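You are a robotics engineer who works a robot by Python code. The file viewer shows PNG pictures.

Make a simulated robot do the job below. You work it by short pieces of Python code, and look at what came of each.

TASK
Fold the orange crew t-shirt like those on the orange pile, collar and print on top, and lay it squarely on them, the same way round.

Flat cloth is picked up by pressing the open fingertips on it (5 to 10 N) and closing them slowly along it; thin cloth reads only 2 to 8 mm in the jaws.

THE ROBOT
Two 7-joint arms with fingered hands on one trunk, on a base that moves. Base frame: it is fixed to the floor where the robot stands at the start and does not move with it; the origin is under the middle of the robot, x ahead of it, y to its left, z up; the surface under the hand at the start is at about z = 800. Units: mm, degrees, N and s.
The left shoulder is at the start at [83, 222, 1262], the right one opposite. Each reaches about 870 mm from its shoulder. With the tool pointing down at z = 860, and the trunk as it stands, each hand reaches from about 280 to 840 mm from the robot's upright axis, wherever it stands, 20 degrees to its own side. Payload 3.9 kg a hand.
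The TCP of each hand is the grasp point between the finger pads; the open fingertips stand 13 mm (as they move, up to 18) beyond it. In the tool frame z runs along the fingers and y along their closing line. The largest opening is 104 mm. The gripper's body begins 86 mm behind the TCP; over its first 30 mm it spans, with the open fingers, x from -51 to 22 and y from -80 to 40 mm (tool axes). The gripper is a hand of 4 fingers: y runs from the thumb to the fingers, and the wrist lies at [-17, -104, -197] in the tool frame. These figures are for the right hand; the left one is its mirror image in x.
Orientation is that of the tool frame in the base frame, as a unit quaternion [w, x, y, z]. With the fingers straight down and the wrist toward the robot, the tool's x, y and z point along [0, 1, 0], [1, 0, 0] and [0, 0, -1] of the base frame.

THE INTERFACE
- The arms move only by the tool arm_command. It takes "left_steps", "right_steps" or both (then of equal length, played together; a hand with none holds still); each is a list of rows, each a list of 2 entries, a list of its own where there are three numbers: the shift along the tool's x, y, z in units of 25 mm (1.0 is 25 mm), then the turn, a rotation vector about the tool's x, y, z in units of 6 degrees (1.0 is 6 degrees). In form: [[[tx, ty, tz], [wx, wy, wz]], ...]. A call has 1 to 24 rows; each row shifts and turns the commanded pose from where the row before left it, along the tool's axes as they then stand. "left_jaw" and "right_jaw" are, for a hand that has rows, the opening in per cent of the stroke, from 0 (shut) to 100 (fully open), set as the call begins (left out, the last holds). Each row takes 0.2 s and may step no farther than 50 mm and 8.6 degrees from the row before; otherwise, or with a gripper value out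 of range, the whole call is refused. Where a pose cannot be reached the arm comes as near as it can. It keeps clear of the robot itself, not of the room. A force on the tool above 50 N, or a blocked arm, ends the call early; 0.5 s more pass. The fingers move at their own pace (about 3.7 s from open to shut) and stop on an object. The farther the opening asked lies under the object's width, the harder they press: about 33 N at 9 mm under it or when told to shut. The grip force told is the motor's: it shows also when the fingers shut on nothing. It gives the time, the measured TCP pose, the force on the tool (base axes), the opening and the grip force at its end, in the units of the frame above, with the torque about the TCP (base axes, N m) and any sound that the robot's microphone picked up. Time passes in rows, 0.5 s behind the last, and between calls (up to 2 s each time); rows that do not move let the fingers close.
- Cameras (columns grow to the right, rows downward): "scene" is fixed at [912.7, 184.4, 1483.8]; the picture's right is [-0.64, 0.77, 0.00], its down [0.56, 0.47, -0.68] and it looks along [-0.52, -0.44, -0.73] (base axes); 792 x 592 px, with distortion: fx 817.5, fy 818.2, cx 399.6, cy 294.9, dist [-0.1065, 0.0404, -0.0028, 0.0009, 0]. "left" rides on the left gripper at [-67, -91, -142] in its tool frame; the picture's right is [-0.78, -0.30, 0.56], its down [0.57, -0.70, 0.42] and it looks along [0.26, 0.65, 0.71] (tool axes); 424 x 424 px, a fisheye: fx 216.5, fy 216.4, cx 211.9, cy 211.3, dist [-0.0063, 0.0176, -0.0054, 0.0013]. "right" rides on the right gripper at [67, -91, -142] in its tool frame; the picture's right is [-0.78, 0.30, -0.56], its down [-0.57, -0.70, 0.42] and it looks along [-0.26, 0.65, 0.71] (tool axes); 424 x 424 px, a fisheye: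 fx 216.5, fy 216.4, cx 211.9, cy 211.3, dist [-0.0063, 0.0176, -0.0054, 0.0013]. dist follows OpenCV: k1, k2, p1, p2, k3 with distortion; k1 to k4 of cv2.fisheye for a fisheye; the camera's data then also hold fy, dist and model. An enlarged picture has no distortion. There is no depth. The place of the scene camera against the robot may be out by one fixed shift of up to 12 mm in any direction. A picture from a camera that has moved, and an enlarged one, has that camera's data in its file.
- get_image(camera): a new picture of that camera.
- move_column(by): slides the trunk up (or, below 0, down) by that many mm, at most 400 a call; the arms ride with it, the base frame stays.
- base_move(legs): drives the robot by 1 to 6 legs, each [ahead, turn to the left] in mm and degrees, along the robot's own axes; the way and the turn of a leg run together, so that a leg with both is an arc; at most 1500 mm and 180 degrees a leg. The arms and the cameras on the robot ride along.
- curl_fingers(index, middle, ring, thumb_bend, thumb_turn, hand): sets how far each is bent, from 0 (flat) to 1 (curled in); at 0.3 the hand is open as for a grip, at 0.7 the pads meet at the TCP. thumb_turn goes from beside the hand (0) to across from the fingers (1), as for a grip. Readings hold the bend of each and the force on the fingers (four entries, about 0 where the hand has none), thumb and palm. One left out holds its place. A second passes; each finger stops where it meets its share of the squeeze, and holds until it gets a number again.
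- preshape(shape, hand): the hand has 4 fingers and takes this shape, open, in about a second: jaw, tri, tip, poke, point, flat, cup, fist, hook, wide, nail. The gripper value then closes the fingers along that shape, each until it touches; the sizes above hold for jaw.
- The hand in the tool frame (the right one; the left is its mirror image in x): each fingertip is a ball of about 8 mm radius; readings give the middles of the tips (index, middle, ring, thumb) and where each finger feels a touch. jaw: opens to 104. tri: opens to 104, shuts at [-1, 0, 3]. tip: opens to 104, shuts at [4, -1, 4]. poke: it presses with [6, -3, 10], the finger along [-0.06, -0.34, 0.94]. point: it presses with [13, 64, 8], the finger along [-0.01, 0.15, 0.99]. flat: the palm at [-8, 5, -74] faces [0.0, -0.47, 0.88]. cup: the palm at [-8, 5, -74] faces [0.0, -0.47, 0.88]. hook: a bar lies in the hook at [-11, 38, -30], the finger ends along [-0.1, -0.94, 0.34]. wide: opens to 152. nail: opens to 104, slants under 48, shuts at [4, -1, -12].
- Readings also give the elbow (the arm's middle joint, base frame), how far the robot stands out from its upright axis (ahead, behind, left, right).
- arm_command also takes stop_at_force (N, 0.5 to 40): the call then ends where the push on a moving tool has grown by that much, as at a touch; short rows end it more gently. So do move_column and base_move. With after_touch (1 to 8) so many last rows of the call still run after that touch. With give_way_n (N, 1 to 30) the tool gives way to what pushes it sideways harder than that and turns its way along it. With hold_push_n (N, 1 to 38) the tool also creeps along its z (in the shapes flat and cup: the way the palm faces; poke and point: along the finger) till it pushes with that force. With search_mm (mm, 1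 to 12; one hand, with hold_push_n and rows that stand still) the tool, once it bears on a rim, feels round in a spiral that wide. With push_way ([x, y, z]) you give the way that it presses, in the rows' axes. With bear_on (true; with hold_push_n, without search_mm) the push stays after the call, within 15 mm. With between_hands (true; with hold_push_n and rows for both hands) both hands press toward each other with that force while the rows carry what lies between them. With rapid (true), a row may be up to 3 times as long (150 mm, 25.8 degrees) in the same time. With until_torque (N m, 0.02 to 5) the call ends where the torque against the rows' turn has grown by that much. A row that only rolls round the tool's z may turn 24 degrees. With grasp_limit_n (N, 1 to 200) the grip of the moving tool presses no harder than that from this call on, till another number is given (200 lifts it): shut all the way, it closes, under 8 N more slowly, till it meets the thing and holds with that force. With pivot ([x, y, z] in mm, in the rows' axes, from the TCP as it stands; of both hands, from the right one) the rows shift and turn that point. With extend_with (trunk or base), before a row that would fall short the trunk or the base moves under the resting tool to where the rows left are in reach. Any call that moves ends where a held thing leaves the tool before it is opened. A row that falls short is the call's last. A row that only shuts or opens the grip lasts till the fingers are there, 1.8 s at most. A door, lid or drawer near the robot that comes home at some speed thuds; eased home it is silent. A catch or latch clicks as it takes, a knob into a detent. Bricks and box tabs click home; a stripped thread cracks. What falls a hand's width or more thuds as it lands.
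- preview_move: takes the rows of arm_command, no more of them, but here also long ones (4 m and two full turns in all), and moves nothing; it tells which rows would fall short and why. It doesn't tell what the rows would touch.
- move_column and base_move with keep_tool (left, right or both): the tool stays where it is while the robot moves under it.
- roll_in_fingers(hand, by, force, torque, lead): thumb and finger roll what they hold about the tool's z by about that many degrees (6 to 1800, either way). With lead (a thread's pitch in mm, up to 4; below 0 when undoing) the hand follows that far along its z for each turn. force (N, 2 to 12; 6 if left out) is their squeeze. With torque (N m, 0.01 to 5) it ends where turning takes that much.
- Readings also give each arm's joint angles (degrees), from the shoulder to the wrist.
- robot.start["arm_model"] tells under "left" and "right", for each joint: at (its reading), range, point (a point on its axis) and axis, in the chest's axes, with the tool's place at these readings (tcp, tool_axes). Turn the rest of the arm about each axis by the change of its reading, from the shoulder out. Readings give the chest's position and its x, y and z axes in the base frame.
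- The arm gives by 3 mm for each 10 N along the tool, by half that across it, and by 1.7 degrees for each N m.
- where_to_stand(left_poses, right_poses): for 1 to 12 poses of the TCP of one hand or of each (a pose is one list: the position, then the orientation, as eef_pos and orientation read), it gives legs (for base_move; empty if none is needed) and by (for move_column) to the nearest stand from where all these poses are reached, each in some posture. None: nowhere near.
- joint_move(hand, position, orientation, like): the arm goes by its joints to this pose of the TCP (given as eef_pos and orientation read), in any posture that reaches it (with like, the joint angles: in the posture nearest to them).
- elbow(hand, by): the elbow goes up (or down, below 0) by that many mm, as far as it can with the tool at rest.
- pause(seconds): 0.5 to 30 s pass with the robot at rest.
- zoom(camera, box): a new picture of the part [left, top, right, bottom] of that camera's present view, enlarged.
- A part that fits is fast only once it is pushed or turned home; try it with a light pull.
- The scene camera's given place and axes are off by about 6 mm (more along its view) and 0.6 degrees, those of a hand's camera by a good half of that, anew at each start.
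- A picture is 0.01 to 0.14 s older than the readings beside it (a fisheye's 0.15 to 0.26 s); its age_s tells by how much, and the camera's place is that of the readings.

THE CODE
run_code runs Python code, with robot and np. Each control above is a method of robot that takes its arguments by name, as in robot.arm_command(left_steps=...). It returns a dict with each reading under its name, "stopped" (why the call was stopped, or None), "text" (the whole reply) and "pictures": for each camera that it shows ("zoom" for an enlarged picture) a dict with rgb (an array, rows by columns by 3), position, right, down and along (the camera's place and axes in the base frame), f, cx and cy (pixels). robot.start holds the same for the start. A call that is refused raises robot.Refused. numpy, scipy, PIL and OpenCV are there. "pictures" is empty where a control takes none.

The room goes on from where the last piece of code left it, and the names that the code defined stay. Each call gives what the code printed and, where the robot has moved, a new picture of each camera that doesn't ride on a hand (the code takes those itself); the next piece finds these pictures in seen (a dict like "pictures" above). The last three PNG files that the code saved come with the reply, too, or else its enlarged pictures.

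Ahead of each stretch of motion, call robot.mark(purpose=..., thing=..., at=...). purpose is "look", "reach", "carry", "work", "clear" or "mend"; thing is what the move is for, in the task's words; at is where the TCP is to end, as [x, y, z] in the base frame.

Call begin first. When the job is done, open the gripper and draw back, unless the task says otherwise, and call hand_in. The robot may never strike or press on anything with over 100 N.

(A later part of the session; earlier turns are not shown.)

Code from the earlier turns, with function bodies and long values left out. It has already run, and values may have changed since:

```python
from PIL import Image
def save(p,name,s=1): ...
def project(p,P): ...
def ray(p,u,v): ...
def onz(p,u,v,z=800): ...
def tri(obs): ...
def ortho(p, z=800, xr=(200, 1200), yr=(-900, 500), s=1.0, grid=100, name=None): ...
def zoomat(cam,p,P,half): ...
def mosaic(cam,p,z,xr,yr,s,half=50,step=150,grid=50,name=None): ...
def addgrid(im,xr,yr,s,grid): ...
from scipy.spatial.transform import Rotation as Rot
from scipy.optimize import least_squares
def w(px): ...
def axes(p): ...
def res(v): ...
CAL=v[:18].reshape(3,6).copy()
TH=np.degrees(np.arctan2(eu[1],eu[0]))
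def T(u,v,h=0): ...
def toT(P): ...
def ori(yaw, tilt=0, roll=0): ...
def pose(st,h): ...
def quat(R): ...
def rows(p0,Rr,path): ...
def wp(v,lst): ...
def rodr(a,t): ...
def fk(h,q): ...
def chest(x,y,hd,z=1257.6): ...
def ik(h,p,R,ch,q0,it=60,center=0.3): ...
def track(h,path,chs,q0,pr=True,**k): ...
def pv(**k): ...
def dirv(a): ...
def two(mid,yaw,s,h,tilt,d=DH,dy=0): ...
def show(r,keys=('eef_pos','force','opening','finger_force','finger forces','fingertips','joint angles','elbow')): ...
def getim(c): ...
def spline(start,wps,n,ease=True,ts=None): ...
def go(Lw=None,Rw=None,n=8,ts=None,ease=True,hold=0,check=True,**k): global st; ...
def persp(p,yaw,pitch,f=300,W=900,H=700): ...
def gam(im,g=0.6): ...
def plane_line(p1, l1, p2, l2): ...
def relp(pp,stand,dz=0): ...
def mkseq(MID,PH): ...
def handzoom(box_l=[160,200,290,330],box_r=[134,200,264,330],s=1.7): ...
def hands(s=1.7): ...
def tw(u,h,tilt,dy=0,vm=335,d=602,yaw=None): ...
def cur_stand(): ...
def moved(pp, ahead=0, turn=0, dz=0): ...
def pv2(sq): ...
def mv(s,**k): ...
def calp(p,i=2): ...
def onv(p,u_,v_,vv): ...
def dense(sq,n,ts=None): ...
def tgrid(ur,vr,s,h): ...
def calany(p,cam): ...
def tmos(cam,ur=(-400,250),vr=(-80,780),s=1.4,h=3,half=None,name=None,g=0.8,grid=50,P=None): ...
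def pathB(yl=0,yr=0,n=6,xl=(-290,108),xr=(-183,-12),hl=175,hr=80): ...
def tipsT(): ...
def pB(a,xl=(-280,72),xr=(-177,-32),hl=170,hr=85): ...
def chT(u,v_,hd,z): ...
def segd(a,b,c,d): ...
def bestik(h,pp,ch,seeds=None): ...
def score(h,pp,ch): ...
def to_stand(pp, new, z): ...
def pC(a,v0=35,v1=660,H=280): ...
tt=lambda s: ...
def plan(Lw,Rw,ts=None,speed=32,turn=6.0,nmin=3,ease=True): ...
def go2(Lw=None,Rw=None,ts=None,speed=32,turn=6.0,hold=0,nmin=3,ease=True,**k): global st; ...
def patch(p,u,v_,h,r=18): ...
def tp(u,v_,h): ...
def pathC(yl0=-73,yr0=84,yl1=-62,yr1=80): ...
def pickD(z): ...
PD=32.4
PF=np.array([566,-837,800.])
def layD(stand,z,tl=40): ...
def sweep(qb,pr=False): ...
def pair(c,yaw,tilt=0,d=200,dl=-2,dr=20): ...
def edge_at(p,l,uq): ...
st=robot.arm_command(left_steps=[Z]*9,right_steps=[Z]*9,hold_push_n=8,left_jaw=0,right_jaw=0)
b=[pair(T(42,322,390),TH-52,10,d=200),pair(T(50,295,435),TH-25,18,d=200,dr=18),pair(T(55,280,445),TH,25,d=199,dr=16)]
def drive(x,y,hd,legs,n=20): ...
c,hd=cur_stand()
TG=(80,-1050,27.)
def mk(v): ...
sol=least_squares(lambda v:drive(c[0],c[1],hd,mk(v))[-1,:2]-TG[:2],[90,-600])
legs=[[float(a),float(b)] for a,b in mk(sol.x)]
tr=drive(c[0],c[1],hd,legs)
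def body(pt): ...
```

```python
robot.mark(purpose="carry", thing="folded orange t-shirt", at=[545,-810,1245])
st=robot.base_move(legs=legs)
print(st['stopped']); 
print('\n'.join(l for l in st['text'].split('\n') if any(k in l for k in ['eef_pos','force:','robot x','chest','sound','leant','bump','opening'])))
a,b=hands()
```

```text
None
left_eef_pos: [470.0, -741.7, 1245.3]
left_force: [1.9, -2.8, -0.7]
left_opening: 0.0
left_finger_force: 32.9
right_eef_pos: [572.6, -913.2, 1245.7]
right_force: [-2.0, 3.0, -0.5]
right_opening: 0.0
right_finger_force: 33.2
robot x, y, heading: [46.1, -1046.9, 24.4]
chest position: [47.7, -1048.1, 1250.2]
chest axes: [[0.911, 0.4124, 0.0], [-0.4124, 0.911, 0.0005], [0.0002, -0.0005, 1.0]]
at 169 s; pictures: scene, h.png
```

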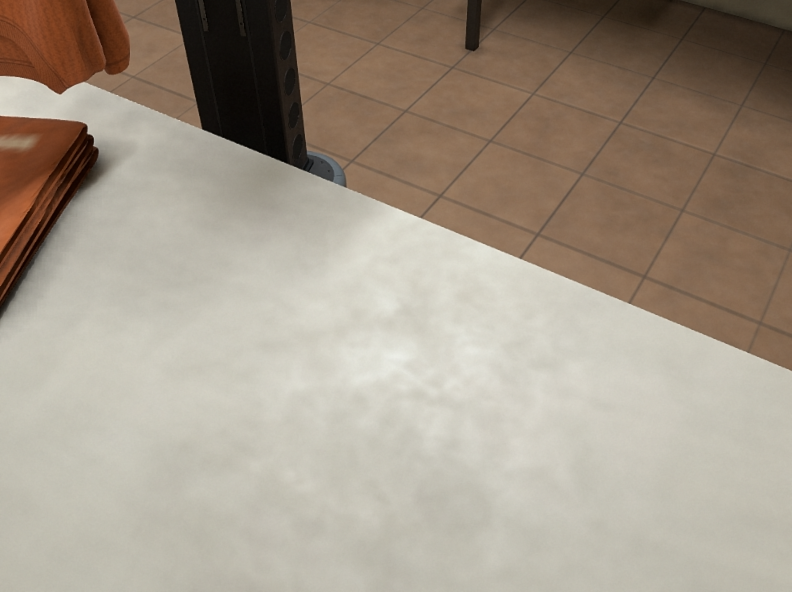

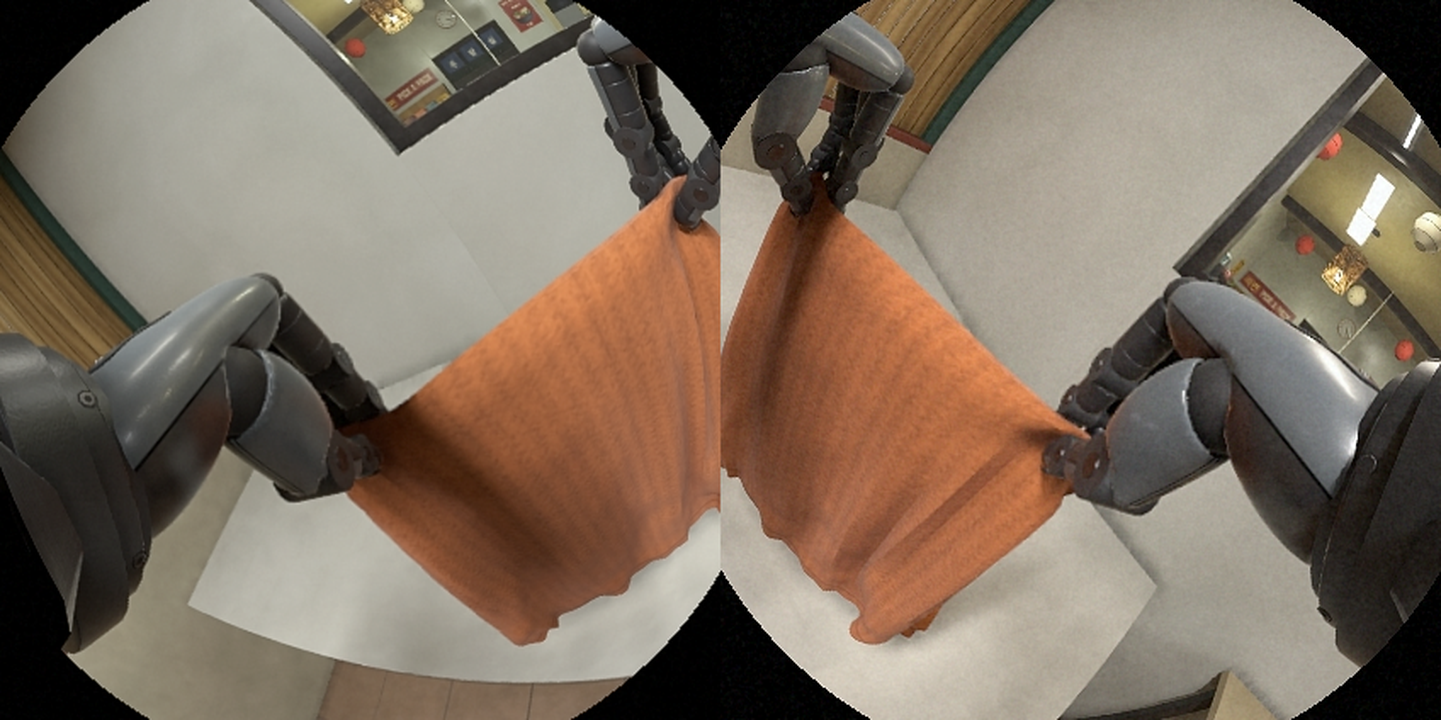

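```python
z=robot.zoom(camera='scene',box=[0,0,260,260])['pictures']['zoom']
Image.fromarray(gam(z['rgb'],0.8)).resize((1100,1100),Image.LANCZOS).save('z.png')
sq=[pair(PF+dirv(PD)*s+[0,0,h],PD,t) for s,h,t in [(340,440,45),(200,260,40),(80,140,40),(0,75,40)]]
print(pv2(sq))
print(pose(st,'left')[0],pose(st,'right')[0])
```

```text
['every row is in reach']
[ 470.  -741.7 1245.3] [ 572.6 -913.2 1245.7]
at 171 s; pictures: scene, z.png
```

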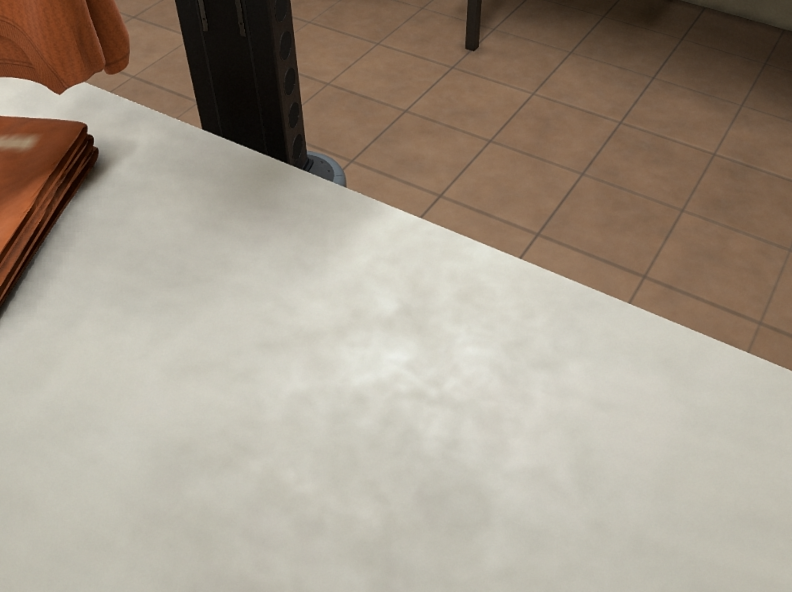

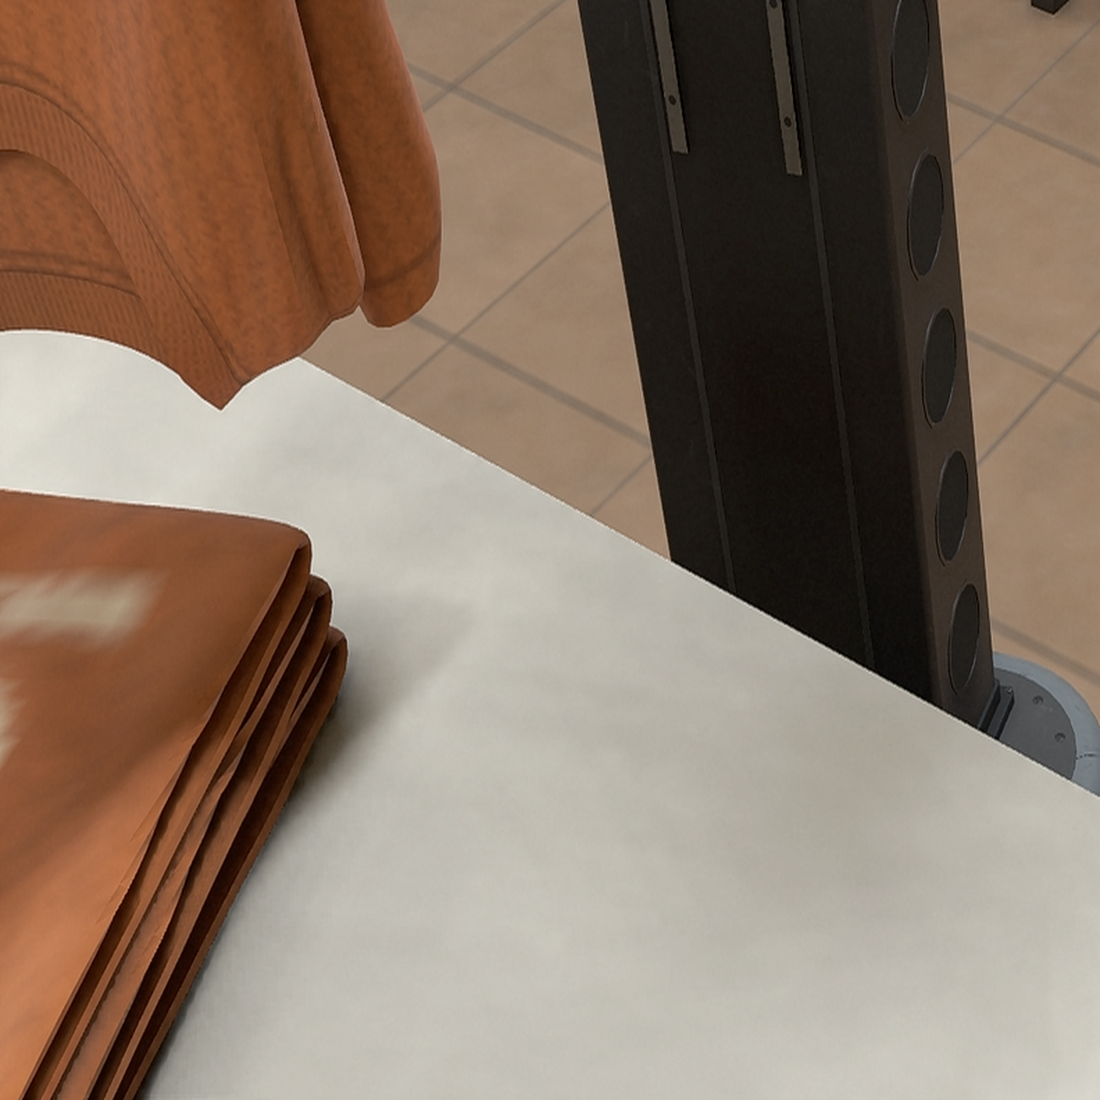

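```python
def toP(X): 
    d=np.array(X)-PF; return np.round([d@dirv(PD),d@dirv(PD+90),d[2]],0)
def PP(s,w,h): return PF+dirv(PD)*s+dirv(PD+90)*w+np.array([0,0,h])
print('L',toP(pose(st,'left')[0]),'R',toP(pose(st,'right')[0]))
zc=calp(z); k=z['rgb'].shape[0]/1100
def onplane(p,u,v,s):
    d=ray(p,u,v); n=dirv(PD); t=(s-(p['position']-PF)@n)/(d@n); return p['position']+d*t
for nm,(u,v) in dict(tip=(220,408),sh=(360,305),hem=(400,325),hem2=(440,270),neck=(40,330)).items():
    print(nm,[toP(onplane(zc,u*k,v*k,s)) for s in (-60,-40,-20,0)])
for nm,(u,v,zz) in dict(top=(305,540,845),mid=(330,595,828),low=(346,645,810),top_e=(0,490,848),top_s=(25,1095,848)).items():
    print(nm,toP(onz(zc,u*k,v*k,zz)))
for nm,(p,u,v) in dict(Lcorner=(a,525/1.7,643/1.7),Rcorner=(b,(870-721)/1.7,642/1.7),Rsh=(b,(920-721)/1.7,636/1.7)).items():
    print(nm,[toP(onplane(p,u,v,s)) for s in (-70,-50,-30)], [toP(onz(p,u,v,zz)) for zz in (910,930)])
```

```text
L [-30. 132. 445.] R [-35. -68. 446.]
tip [array([-60.,  34.,  52.]), array([-40.,  48.,  66.]), array([-20.,  62.,  80.]), array([ 0., 77., 94.])]
sh [array([-60.,  98.,  96.]), array([-40., 111., 109.]), array([-20., 123., 122.]), array([  0., 136., 135.])]
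hem [array([-60., 109.,  89.]), array([-40., 122., 102.]), array([-20., 135., 116.]), array([  0., 147., 129.])]
hem2 [array([-60., 130., 111.]), array([-40., 142., 124.]), array([-20., 154., 136.]), array([ -0., 166., 149.])]
neck [array([-60., -20.,  77.]), array([-40.,  -5.,  91.]), array([-20.,  11., 104.]), array([ -0.,  26., 118.])]
top [-0. 89. 45.]
mid [ 6. 94. 28.]
low [ 8. 95. 10.]
top_e [-10. -21.  48.]
top_s [258. 124.  48.]
Lcorner [array([-70., 170., 141.]), array([-50., 188.,  66.]), array([-30., 206.,  -9.])] [array([-62., 177., 110.]), array([-67., 172., 130.])]
Rcorner [array([-70., -89.,  39.]), array([-50., -97., -43.]), array([ -30., -106., -125.])] [array([-87., -82., 110.]), array([-92., -80., 130.])]
Rsh [array([ -70., -107.,  185.]), array([ -50., -118.,  127.]), array([ -30., -130.,   69.])] [array([ -44., -122.,  110.]), array([ -51., -118.,  130.])]
at 171 s; pictures: none, as the robot has not moved
```

```python
p0=robot.start['pictures']['scene']; p1=getim('scene')
im=np.hstack([p0['rgb'][60:360,0:200],p1['rgb'][60:360,0:200]])
Image.fromarray(gam(im,0.8)).resize((1200,900),Image.LANCZOS).save('cmp.png')
print(z['rgb'].shape,{k_:z[k_] for k_ in z if k_!='rgb'})
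print(CAL)
for nm,(u,v) in dict(c=(86,124),e=(0,116),s=(0,255)).items():
    print(nm,onz(calp(p1),u,v,846).round(),toP(onz(calp(p1),u,v,846)),toP(onz(p1,u,v,846)))
import os; print(sorted([(int(os.path.getmtime(f))%100000,f) for f in os.listdir('.') if f.endswith('.png')]))
```

```text
(588, 792, 3) {'position': array([ 912.7,  184.4, 1483.8]), 'right': array([-0.6,  0.8,  0. ]), 'down': array([ 0.6,  0.5, -0.7]), 'along': array([-0.5, -0.4, -0.7]), 'f': 1783.0, 'cx': 918.1, 'cy': 663.6, 'age_s': 0.098}
[[-3.1  4.3  0.3  0.2  0.1  0.2]
 [ 3.9 -1.8  1.7 -0.1 -0.4 -0.6]
 [-2.4 -7.4 -3.2 -0.4 -0.2  0.4]]
c [ 494. -737.  846.] [ -7. 123.  46.] [ -3. 139.  46.]
e [ 561. -851.  846.] [-12.  -9.  46.] [-8.  8. 46.]
s [ 709. -599.  846.] [248. 124.  46.] [252. 139.  46.]
[(73122, 'os.png'), (73123, 'ol.png'), (73123, 'or.png'), (73286, 'pr.png'), (73292, 'psn.png'), (73814, 'l.png'), (73815, 'r.png'), (75141, 'c.png'), (76201, 'z2.png'), (76217, 'z1.png'), (76345, 'z3.png'), (77416, 'a.png'), (77424, 'b.png'), (77772, 'hz.png'), (78660, 'h.png'), (78720, 'z.png'), (78753, 'cmp.png')]
at 171 s; pictures: cmp.png
```

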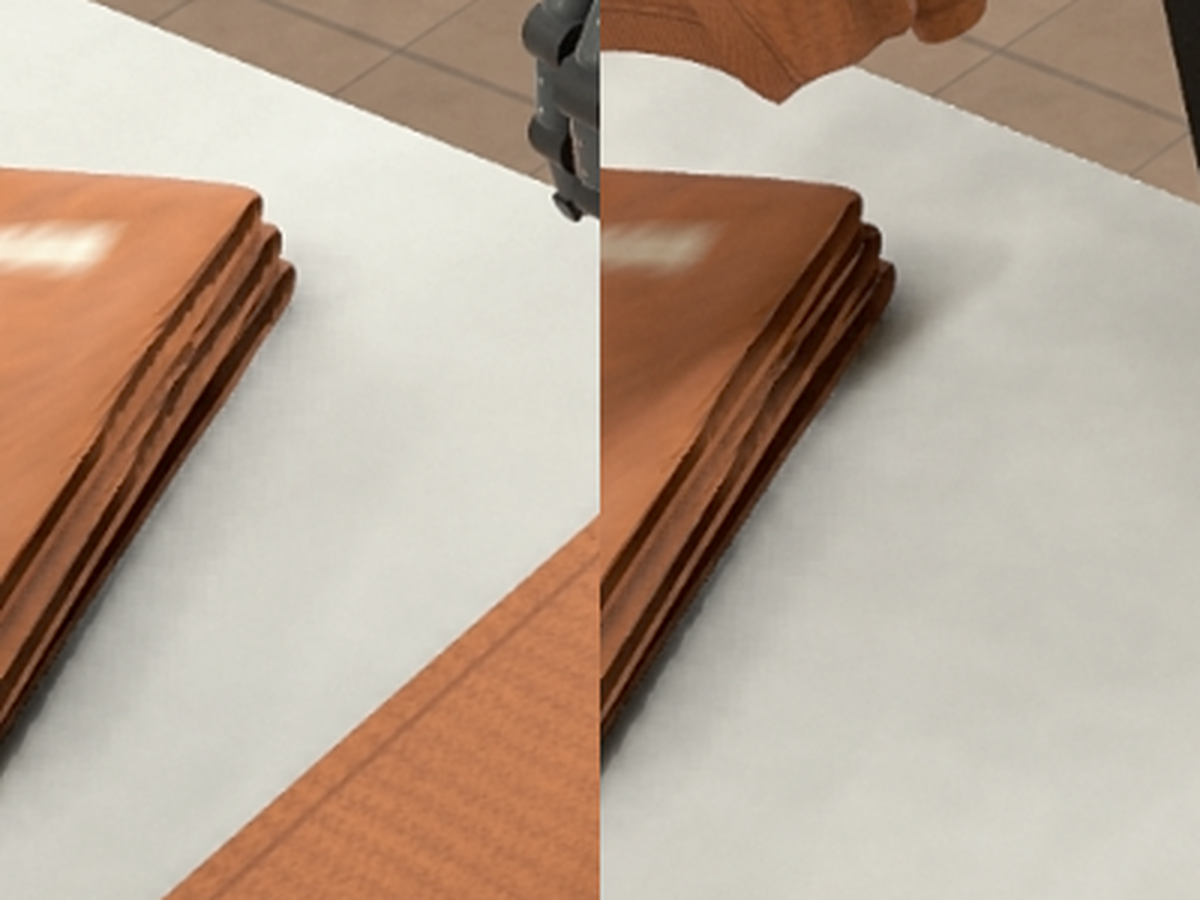

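```python
ku,kv=792/1100,588/1100
for cam_,zz_ in (('cal',calp(z)),('raw',z)):
  print(cam_)
  for nm,(u,v) in dict(tip=(220,408),sh=(360,305),hem=(400,325),hem2=(440,270),neck=(40,330)).items():
    print(nm,[toP(onplane(zz_,u*ku,v*kv,s)) for s in (-60,-40,-20,0)])
  for nm,(u,v,zz) in dict(top=(305,540,845),mid=(330,595,828),low=(346,645,810),top_e=(0,490,848),top_s=(25,1095,848),low_s=(150,1095,802)).items():
    print(nm,toP(onz(zz_,u*ku,v*kv,zz)))
print(tri([(calp(z),400*ku,325*kv),(a,525/1.7,643/1.7)]), toP(tri([(calp(z),400*ku,325*kv),(a,525/1.7,643/1.7)])[0]))
print(toP(tri([(z,400*ku,325*kv),(a,525/1.7,643/1.7)])[0]))
zl=robot.zoom(camera='left',box=[240,230,424,414])['pictures']['zoom']; zr=robot.zoom(camera='right',box=[0,230,184,414])['pictures']['zoom']
print(zl['rgb'].shape)
Image.fromarray(gam(np.hstack([zl['rgb'],zr['rgb']]),0.8)).resize((1696,848),Image.LANCZOS).save('hz.png')
```

```text
cal
tip [array([-60.,  62.,  54.]), array([-40.,  75.,  68.]), array([-20.,  89.,  82.]), array([ -0., 103.,  96.])]
sh [array([-60., 141.,  99.]), array([-40., 153., 112.]), array([-20., 165., 125.]), array([  0., 177., 138.])]
hem [array([-60., 158.,  93.]), array([-40., 169., 106.]), array([-20., 181., 119.]), array([  0., 192., 132.])]
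hem2 [array([-60., 182., 115.]), array([-40., 193., 127.]), array([-20., 204., 140.]), array([  0., 215., 153.])]
neck [array([-60., -15.,  78.]), array([-40.,   0.,  91.]), array([-20.,  15., 105.]), array([ -0.,  31., 118.])]
top [ -5. 123.  45.]
mid [  1. 131.  28.]
low [  3. 135.  10.]
top_e [-10. -21.  48.]
top_s [257. 126.  48.]
low_s [209. 136.   2.]
raw
tip [array([-60.,  76.,  51.]), array([-40.,  89.,  65.]), array([-20., 102.,  79.]), array([ -0., 116.,  93.])]
sh [array([-60., 155.,  96.]), array([-40., 166., 109.]), array([-20., 178., 122.]), array([  0., 190., 135.])]
hem [array([-60., 172.,  90.]), array([-40., 183., 103.]), array([-20., 194., 116.]), array([ -0., 205., 130.])]
hem2 [array([-60., 195., 112.]), array([-40., 206., 125.]), array([-20., 217., 137.]), array([ -0., 227., 150.])]
neck [array([-60.,  -1.,  74.]), array([-40.,  14.,  88.]), array([-20.,  29., 101.]), array([ -0.,  44., 115.])]
top [ -0. 139.  45.]
mid [  5. 148.  28.]
low [  8. 151.  10.]
top_e [-5. -3. 48.]
top_s [261. 141.  48.]
low_s [213. 150.   2.]
(array([ 428. , -721.3,  900.3]), [np.float64(9.185049939017457), np.float64(9.185049939017343)]) [-54. 172. 100.]
[-56. 178.  94.]
(424, 424, 3)
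at 171 s; pictures: hz.png
```

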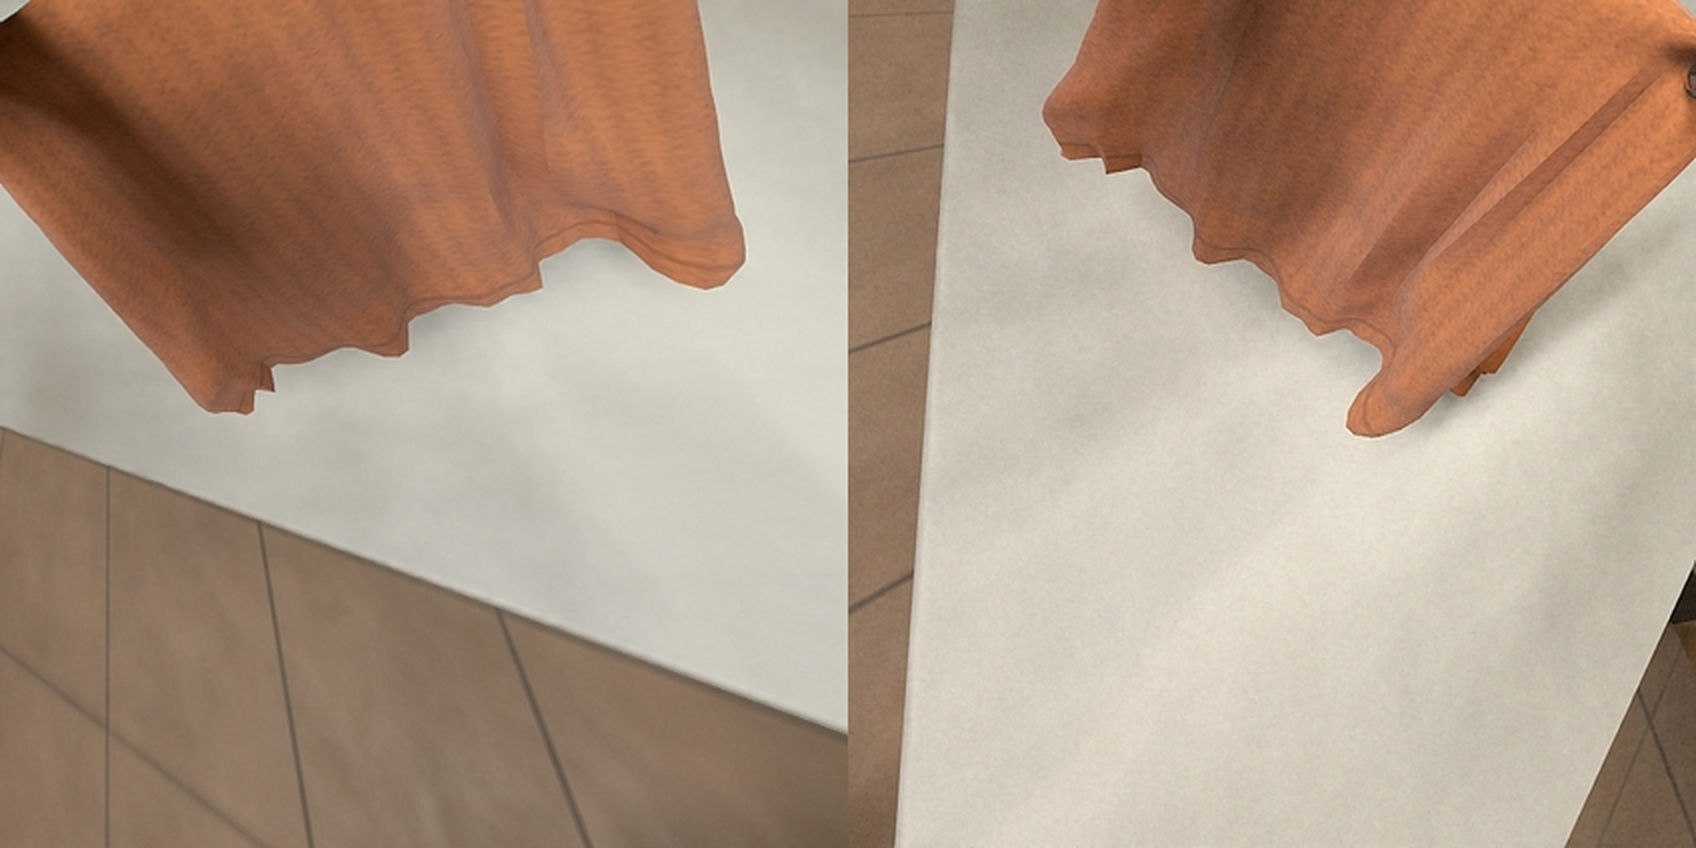

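```python
def PR(s,h,t,w=0,yaw=None,d=199,dr=16): return pair(PP(s,w,h),PD if yaw is None else yaw,t,d=d,dr=dr)
for s_,h_,t_ in [(360,430,45),(375,425,45),(390,420,50),(375,425,40),(375,425,35)]:
    print(s_,h_,t_,pv2([PR(140,450,25),PR(s_,h_,t_)]))
robot.mark(purpose="carry", thing="folded orange t-shirt", at=PP(140,0,450).round().tolist())
w1=PR(140,450,25)
go2([w1[0]],[w1[1]],speed=22)
a,b=hands()
print(st['left_force'],st['right_force'],st['chest position'])
```

```text
360 430 45 ['right hand would fall short: row 2 (row 2: the arm is stretched; short by 11.0 mm and 1.0 degrees; no clear posture reaches the last pose from here; it does with the base 100.0 mm ahead and 0.0 to the left; with extend_with the robot looks for a place from which the rows are in reach)']
375 425 45 ['right hand would fall short: row 2 (row 2: the arm is stretched; short by 28.0 mm and 2.0 degrees; no clear posture reaches the last pose from here; it does with the base 100.0 mm ahead and 0.0 to the left; with extend_with the robot looks for a place from which the rows are in reach)']
390 420 50 ['right hand would fall short: row 2 (row 2: the arm is stretched; short by 39.0 mm and 4.0 degrees; no clear posture reaches the last pose from here; it does with the base 100.0 mm ahead and 0.0 to the left; with extend_with the robot looks for a place from which the rows are in reach)']
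375 425 40 ['right hand would fall short: row 2 (row 2: the arm is stretched; short by 36.0 mm and 2.0 degrees; no clear posture reaches the last pose from here; it does with the base 100.0 mm ahead and 0.0 to the left; with extend_with the robot looks for a place from which the rows are in reach)']
375 425 35 ['right hand would fall short: row 2 (row 2: the arm is stretched; short by 46.0 mm and 2.0 degrees; no clear posture reaches the last pose from here; it does with the base 100.0 mm ahead and 0.0 to the left; with extend_with the robot looks for a place from which the rows are in reach)']
rows 10 stopped None []
[2.0, -3.2, -0.7] [-2.7, 3.4, -0.6] [47.9, -1047.3, 1250.1]
at 174 s; pictures: scene, h.png
```

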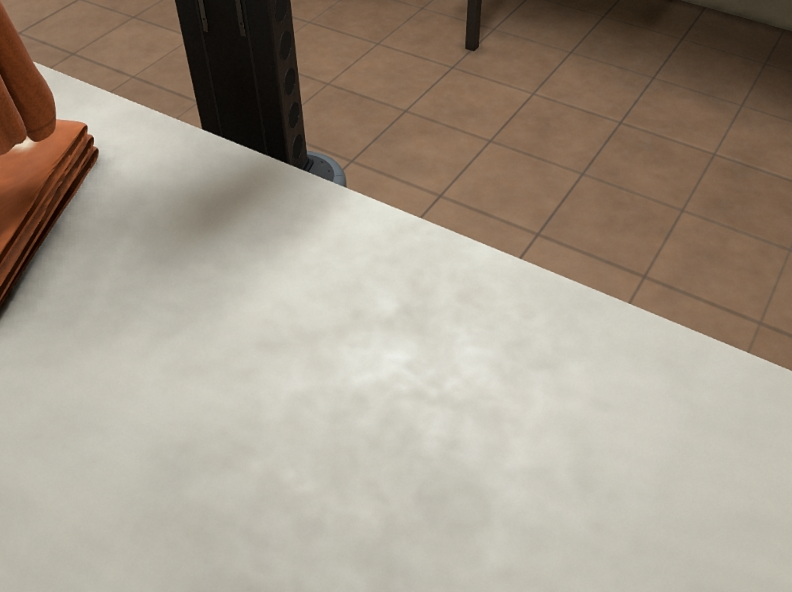

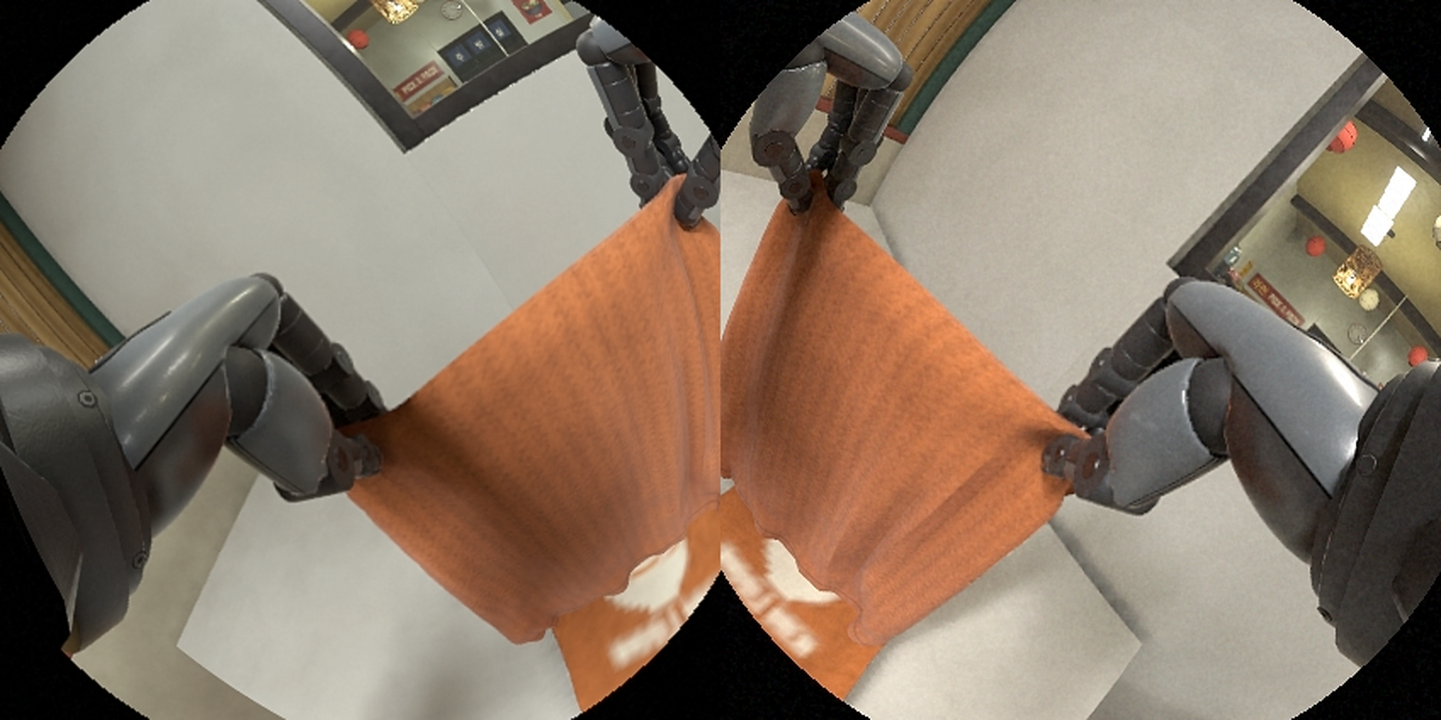

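```python
zl=robot.zoom(camera='left',box=[270,270,424,424])['pictures']['zoom']; zr=robot.zoom(camera='right',box=[0,270,154,424])['pictures']['zoom']
Image.fromarray(gam(np.hstack([zl['rgb'],zr['rgb']]),0.8)).resize((1696,848),Image.LANCZOS).save('hz.png')
for nm,(p,u,v) in dict(L1=(a,554/1.7,635/1.7),L2=(a,578/1.7,708/1.7),R1=(b,(882-721)/1.7,648/1.7),R2=(b,(846-721)/1.7,698/1.7)).items():
    print(nm,toP(onz(p,u,v,846)),toP(onz(p,u,v,810)),toP(p['position']))
c,hd=cur_stand()
for ah in (40,60,80):
    ns=(c[0]+ah*np.cos(np.radians(hd)),c[1]+ah*np.sin(np.radians(hd)),hd)
    tf=lambda s:(to_stand(s[0],ns,c[2]),to_stand(s[1],ns,c[2]))
    print(ah,np.round(ns),toT(np.array([ns[0],ns[1],800])))
    for s_,h_,t_ in [(360,430,40),(380,425,45)]:
        print('  ',s_,pv2([tf(PR(*x)) for x in [(250,450,35),(s_,h_,t_),(240,301,40),(150,221,40),(85,153,40),(42,101,40),(10,70,40),(-60,60,40)]]))
```

```text
L1 [117. 125.  46.] [126. 131.  10.] [ -5.  37. 541.]
L2 [ 15. 129.  46.] [ 16. 136.  10.] [ -5.  37. 541.]
R1 [ 105. -138.   46.] [ 114. -142.   10.] [-15. -74. 539.]
R2 [  24. -139.   46.] [  26. -144.   10.] [-15. -74. 539.]
40 [   84. -1031.    24.] [-716.4 -472.8    0. ]
   360 ['every row is in reach']
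   380 ['every row is in reach']
60 [  103. -1023.    24.] [-697.2 -467.2    0. ]
   360 ['every row is in reach']
   380 ['every row is in reach']
80 [  121. -1014.    24.] [-678.  -461.5    0. ]
   360 ['every row is in reach']
   380 ['every row is in reach']
at 176 s; pictures: scene, hz.png
```

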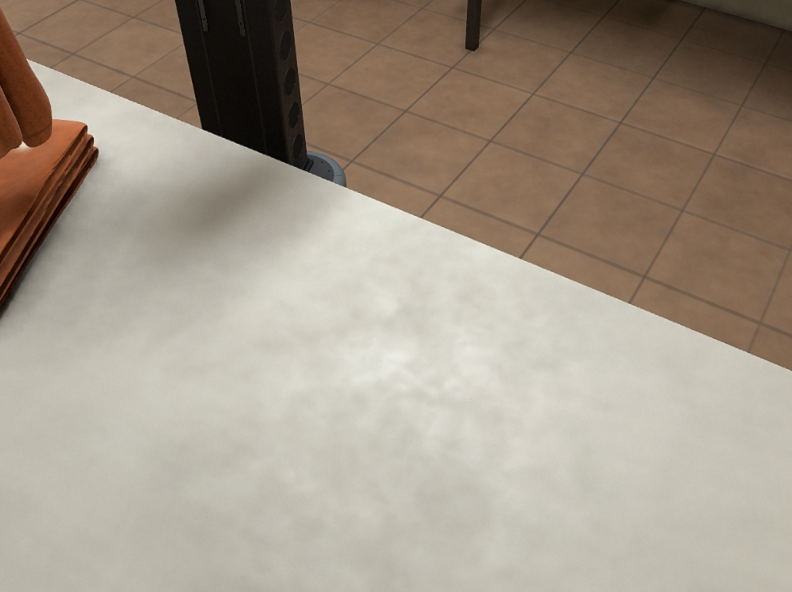

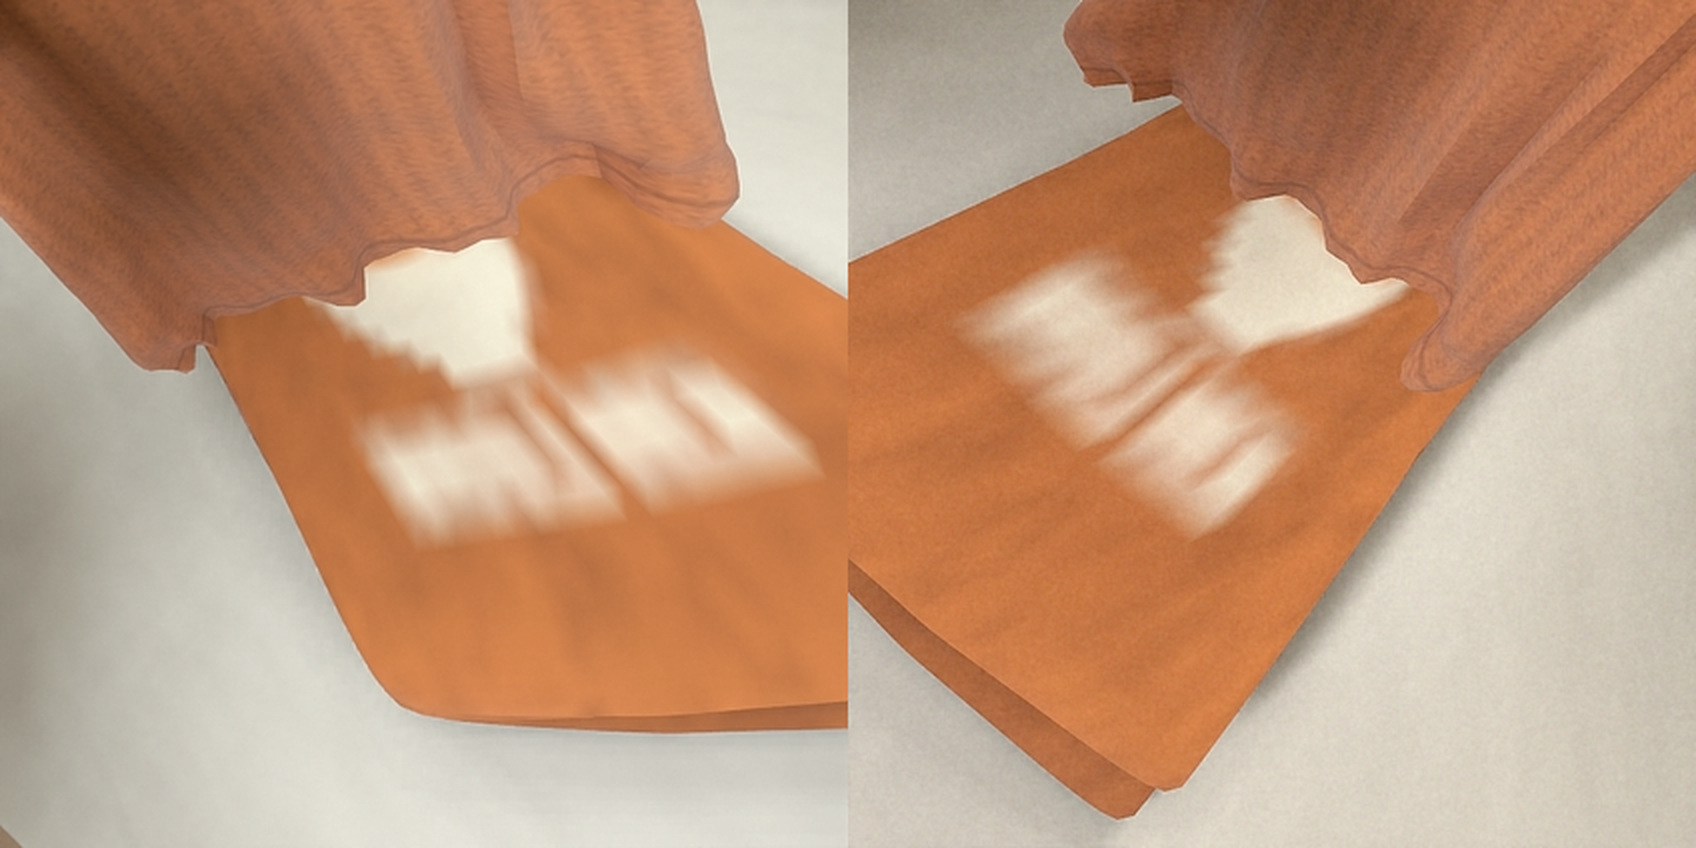

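```python
for nm,(p,u,v) in dict(Lc=(zl,398,708),Ls=(zl,210,350),Ls2=(zl,350,640),Le=(zl,600,716),Le2=(zl,845,701),Lr=(zl,730,225),Lr2=(zl,845,296),
                       Rc=(zr,1175-848,790),Rs=(zr,1475-848,385),Re=(zr,2,563),Rl=(zr,2,262),Rl2=(zr,1180-848,106),
                       printL=(zl,420,545),printR=(zl,822,475),printLr=(zr,958-848,322),printRr=(zr,1197-848,538),bolt=(zl,490,385),boltr=(zr,1215-848,335)).items():
    print(nm,toP(onz(p,u/2,v/2,846)))
print('low corner R',toP(onz(zr,(1125-848)/2,818/2,828)),toP(onz(zr,(1125-848)/2,818/2,812)))
for nm,o in dict(pL=[(zl,420,545),(zr,958-848,322)],pR=[(zl,822,475),(zr,1197-848,538)],hemL=[(zl,150,368),(zr,1068-848,40)],hemR=[(zl,715,225),(zr,1425-848,390)],hm=[(zl,360,303),(zr,1240-848,193)]).items():
    X,e=tri([(p,u/2,v/2) for p,u,v in o]); print(nm,toP(X),np.round(e,1))
```

```text
Lc [ -1. 124.  46.]
Ls [118. 123.  46.]
Ls2 [ 15. 129.  46.]
Le [-8. 52. 46.]
Le2 [-11. -23.  46.]
Lr [  98. -146.   46.]
Lr2 [  69. -147.   46.]
Rc [ -15. -137.   46.]
Rs [ 111. -140.   46.]
Re [-21.  20.  46.]
Rl [ 18. 133.  46.]
Rl2 [116. 131.  46.]
printL [35. 75. 46.]
printR [ 30. -79.  46.]
printLr [24. 81. 46.]
printRr [ 22. -74.  46.]
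bolt [73. -3. 46.]
boltr [64. -3. 46.]
low corner R [ -23. -129.   28.] [ -24. -131.   12.]
pL [27. 73. 73.] [5.4 5.4]
pR [ 24. -74.  69.] [3.9 3.9]
hemL [ 80. 132. 177.] [6.1 6.1]
hemR [  78. -108.  138.] [2.3 2.3]
hm [ 82.  27. 163.] [4.6 4.6]
at 176 s; pictures: none, as the robot has not moved
```

```python
YW=31.8
def PQ(s,h,t,dw=0,**k): return PR(s,h,t,w=-10+dw+s*np.tan(np.radians(YW-PD)),yaw=YW,**k)
path=[(315,388,45),(258,355,43),(185,302,42),(105,222,40),(53,153,40),(24,105,40)]
for s_ in (335,345):
    print(s_,pv2([PQ(250,450,35),PQ(s_,425,45)]+[PQ(*x) for x in path]+[PQ(0,72,40),PQ(-60,62,40)]))
```

```text
335 ['every row is in reach']
345 ['every row is in reach']
at 176 s; pictures: scene
```

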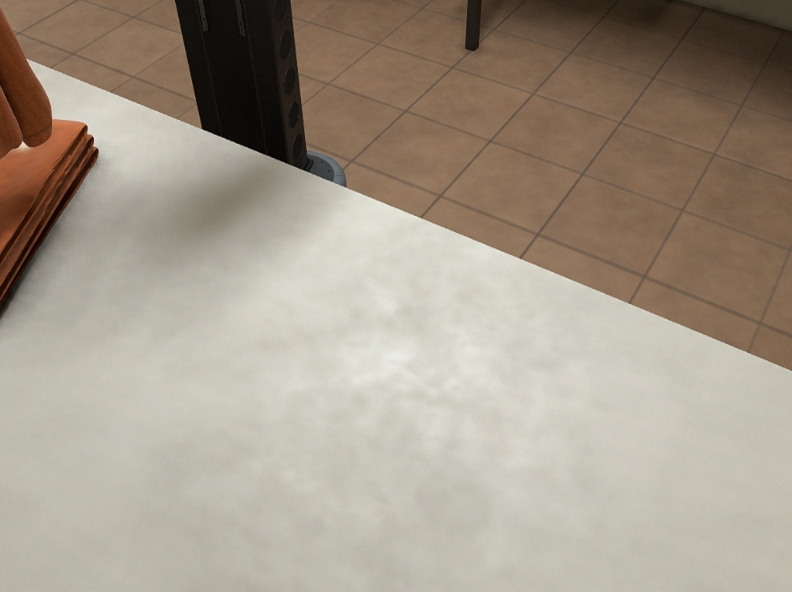

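```python
robot.mark(purpose="carry", thing="folded orange t-shirt", at=PP(382,-14,400).round().tolist())
st=robot.base_move(legs=[[55,0]])
print(st['stopped'],st['robot x, y, heading'],toP(pose(st,'left')[0]),toP(pose(st,'right')[0]))
W=[PQ(300,448,34),PQ(368,432,40),PQ(382,400,40)]
print(pv2(W))
go2([x[0] for x in W],[x[1] for x in W],speed=18)
print(st['left_force'],st['right_force'],st['chest position'],toP(pose(st,'left')[0]),toP(pose(st,'right')[0]))
a,b=hands()
zl=robot.zoom(camera='left',box=[270,270,424,424])['pictures']['zoom']; zr=robot.zoom(camera='right',box=[0,270,154,424])['pictures']['zoom']
Image.fromarray(gam(np.hstack([zl['rgb'],zr['rgb']]),0.8)).resize((1696,848),Image.LANCZOS).save('hz.png')
```

```text
None [98.2, -1020.8, 24.4] [202.  90. 445.] [ 202. -108.  443.]
['every row is in reach']
rows 14 stopped None []
[2.1, -3.4, -0.5] [-2.4, 2.8, -0.6] [98.4, -1024.3, 1249.7] [376.  84. 404.] [ 374. -112.  401.]
at 182 s; pictures: scene, h.png, hz.png
```

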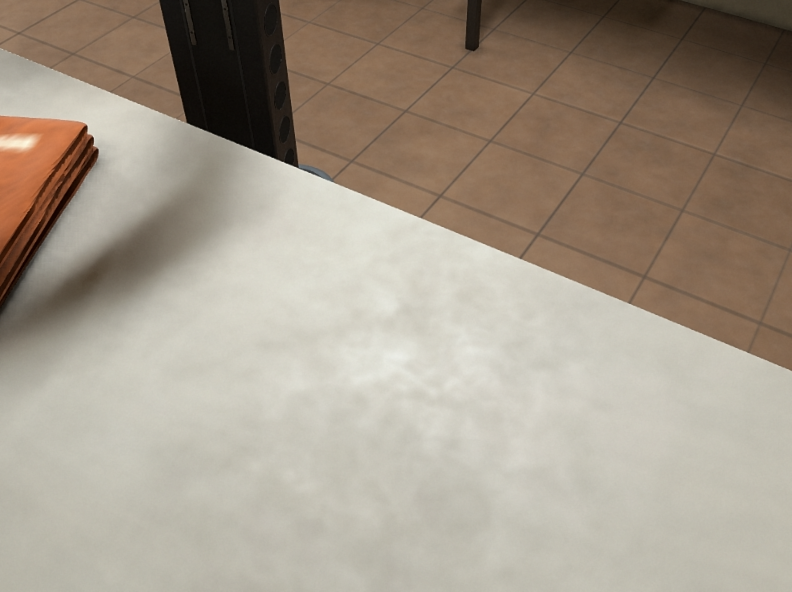

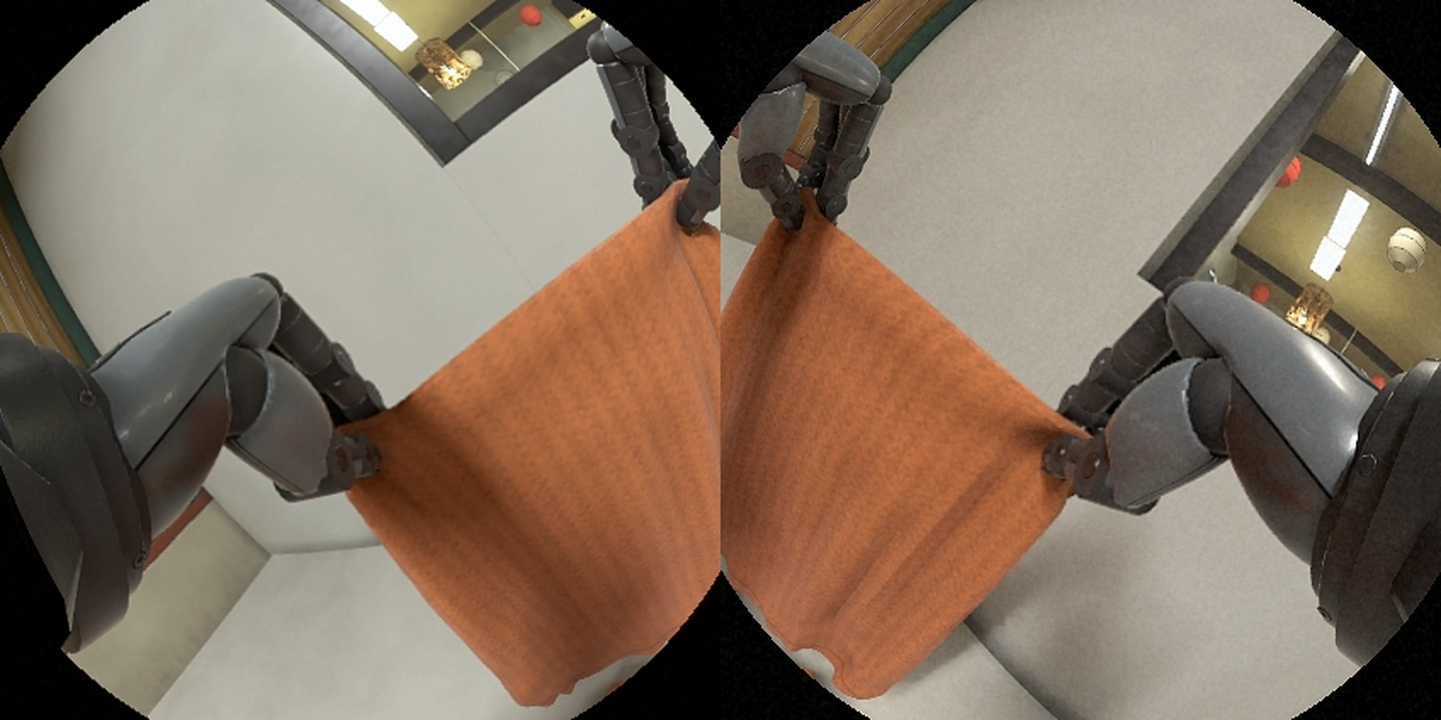

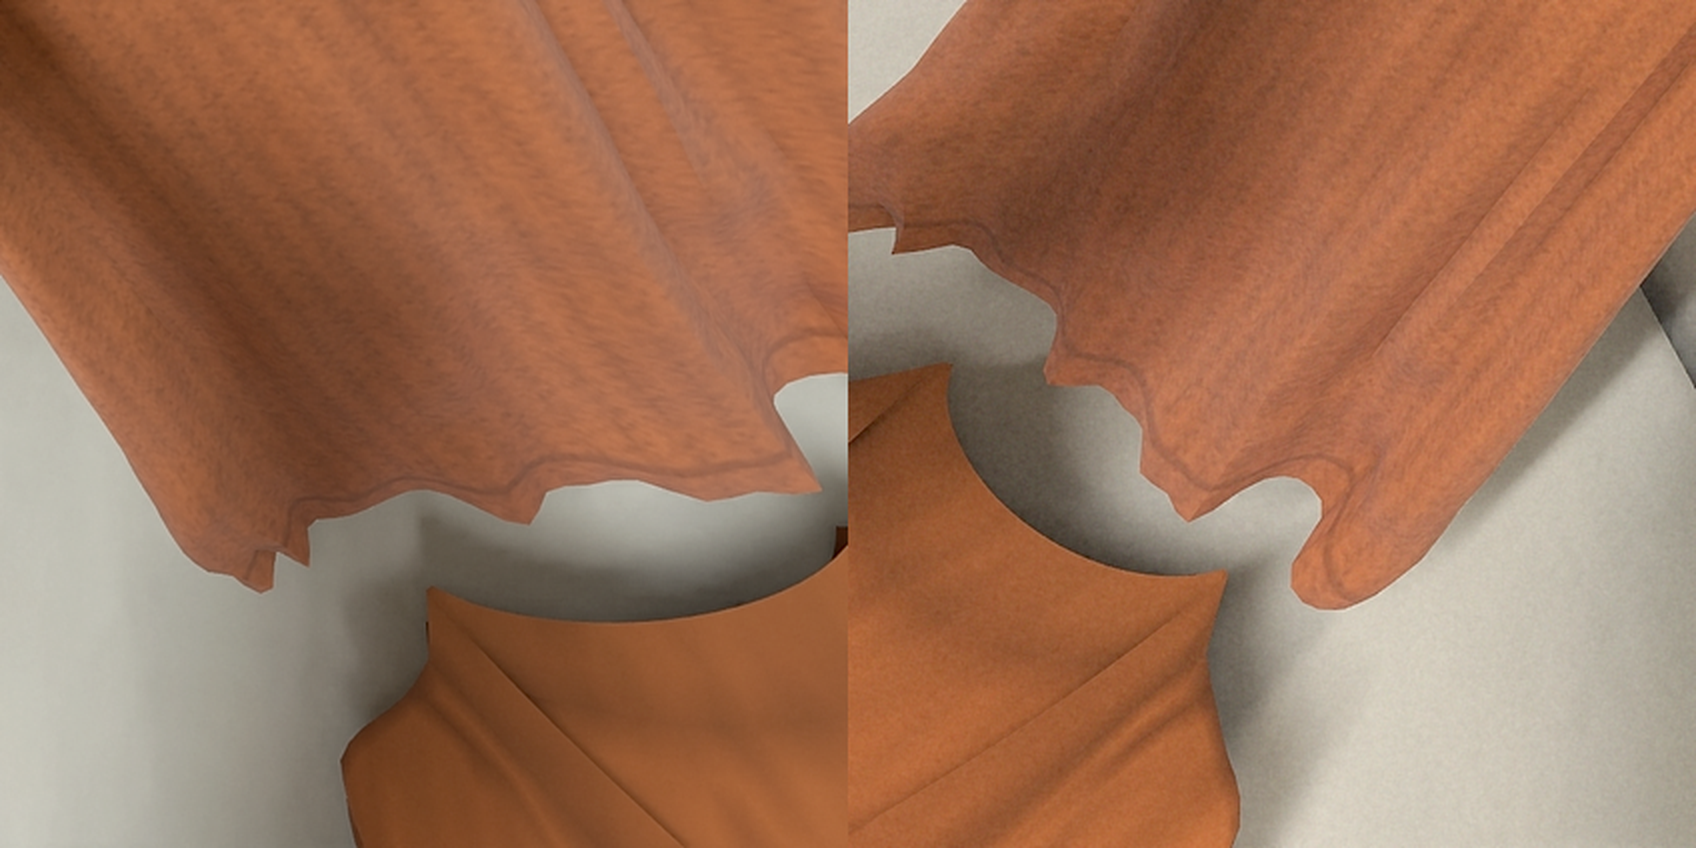

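```python
zl=robot.zoom(camera='left',box=[250,250,424,424])['pictures']['zoom']; zr=robot.zoom(camera='right',box=[0,250,174,424])['pictures']['zoom']
Image.fromarray(gam(np.hstack([zl['rgb'],zr['rgb']]),0.8)).resize((1696,848),Image.LANCZOS).save('hz.png')
zl0=robot.zoom(camera='left',box=[270,270,424,424])['pictures']['zoom']; zr0=robot.zoom(camera='right',box=[0,270,154,424])['pictures']['zoom']
for nm,(p,u,v) in dict(Ltip=(zl0,428,588),Lsh=(zl0,343,760),Lneck=(zl0,650,622),Ltip_r=(zr0,950-848,363),Rtip=(zr0,1226-848,572),Rsh=(zr0,1240-848,800),neck_r=(zr0,1050-848,535)).items():
    print(nm,toP(onz(p,u/2,v/2,842)))
print(toP(zl0['position']),toP(zr0['position']))
```

```text
Ltip [351.  60.  42.]
Lsh [321. 123.  42.]
Lneck [336.  -2.  42.]
Ltip_r [339.  65.  42.]
Rtip [340. -79.  42.]
Rsh [ 312. -136.   42.]
neck_r [326. -18.  42.]
[212.  23. 454.] [201. -91. 452.]
at 182 s; pictures: hz.png
```

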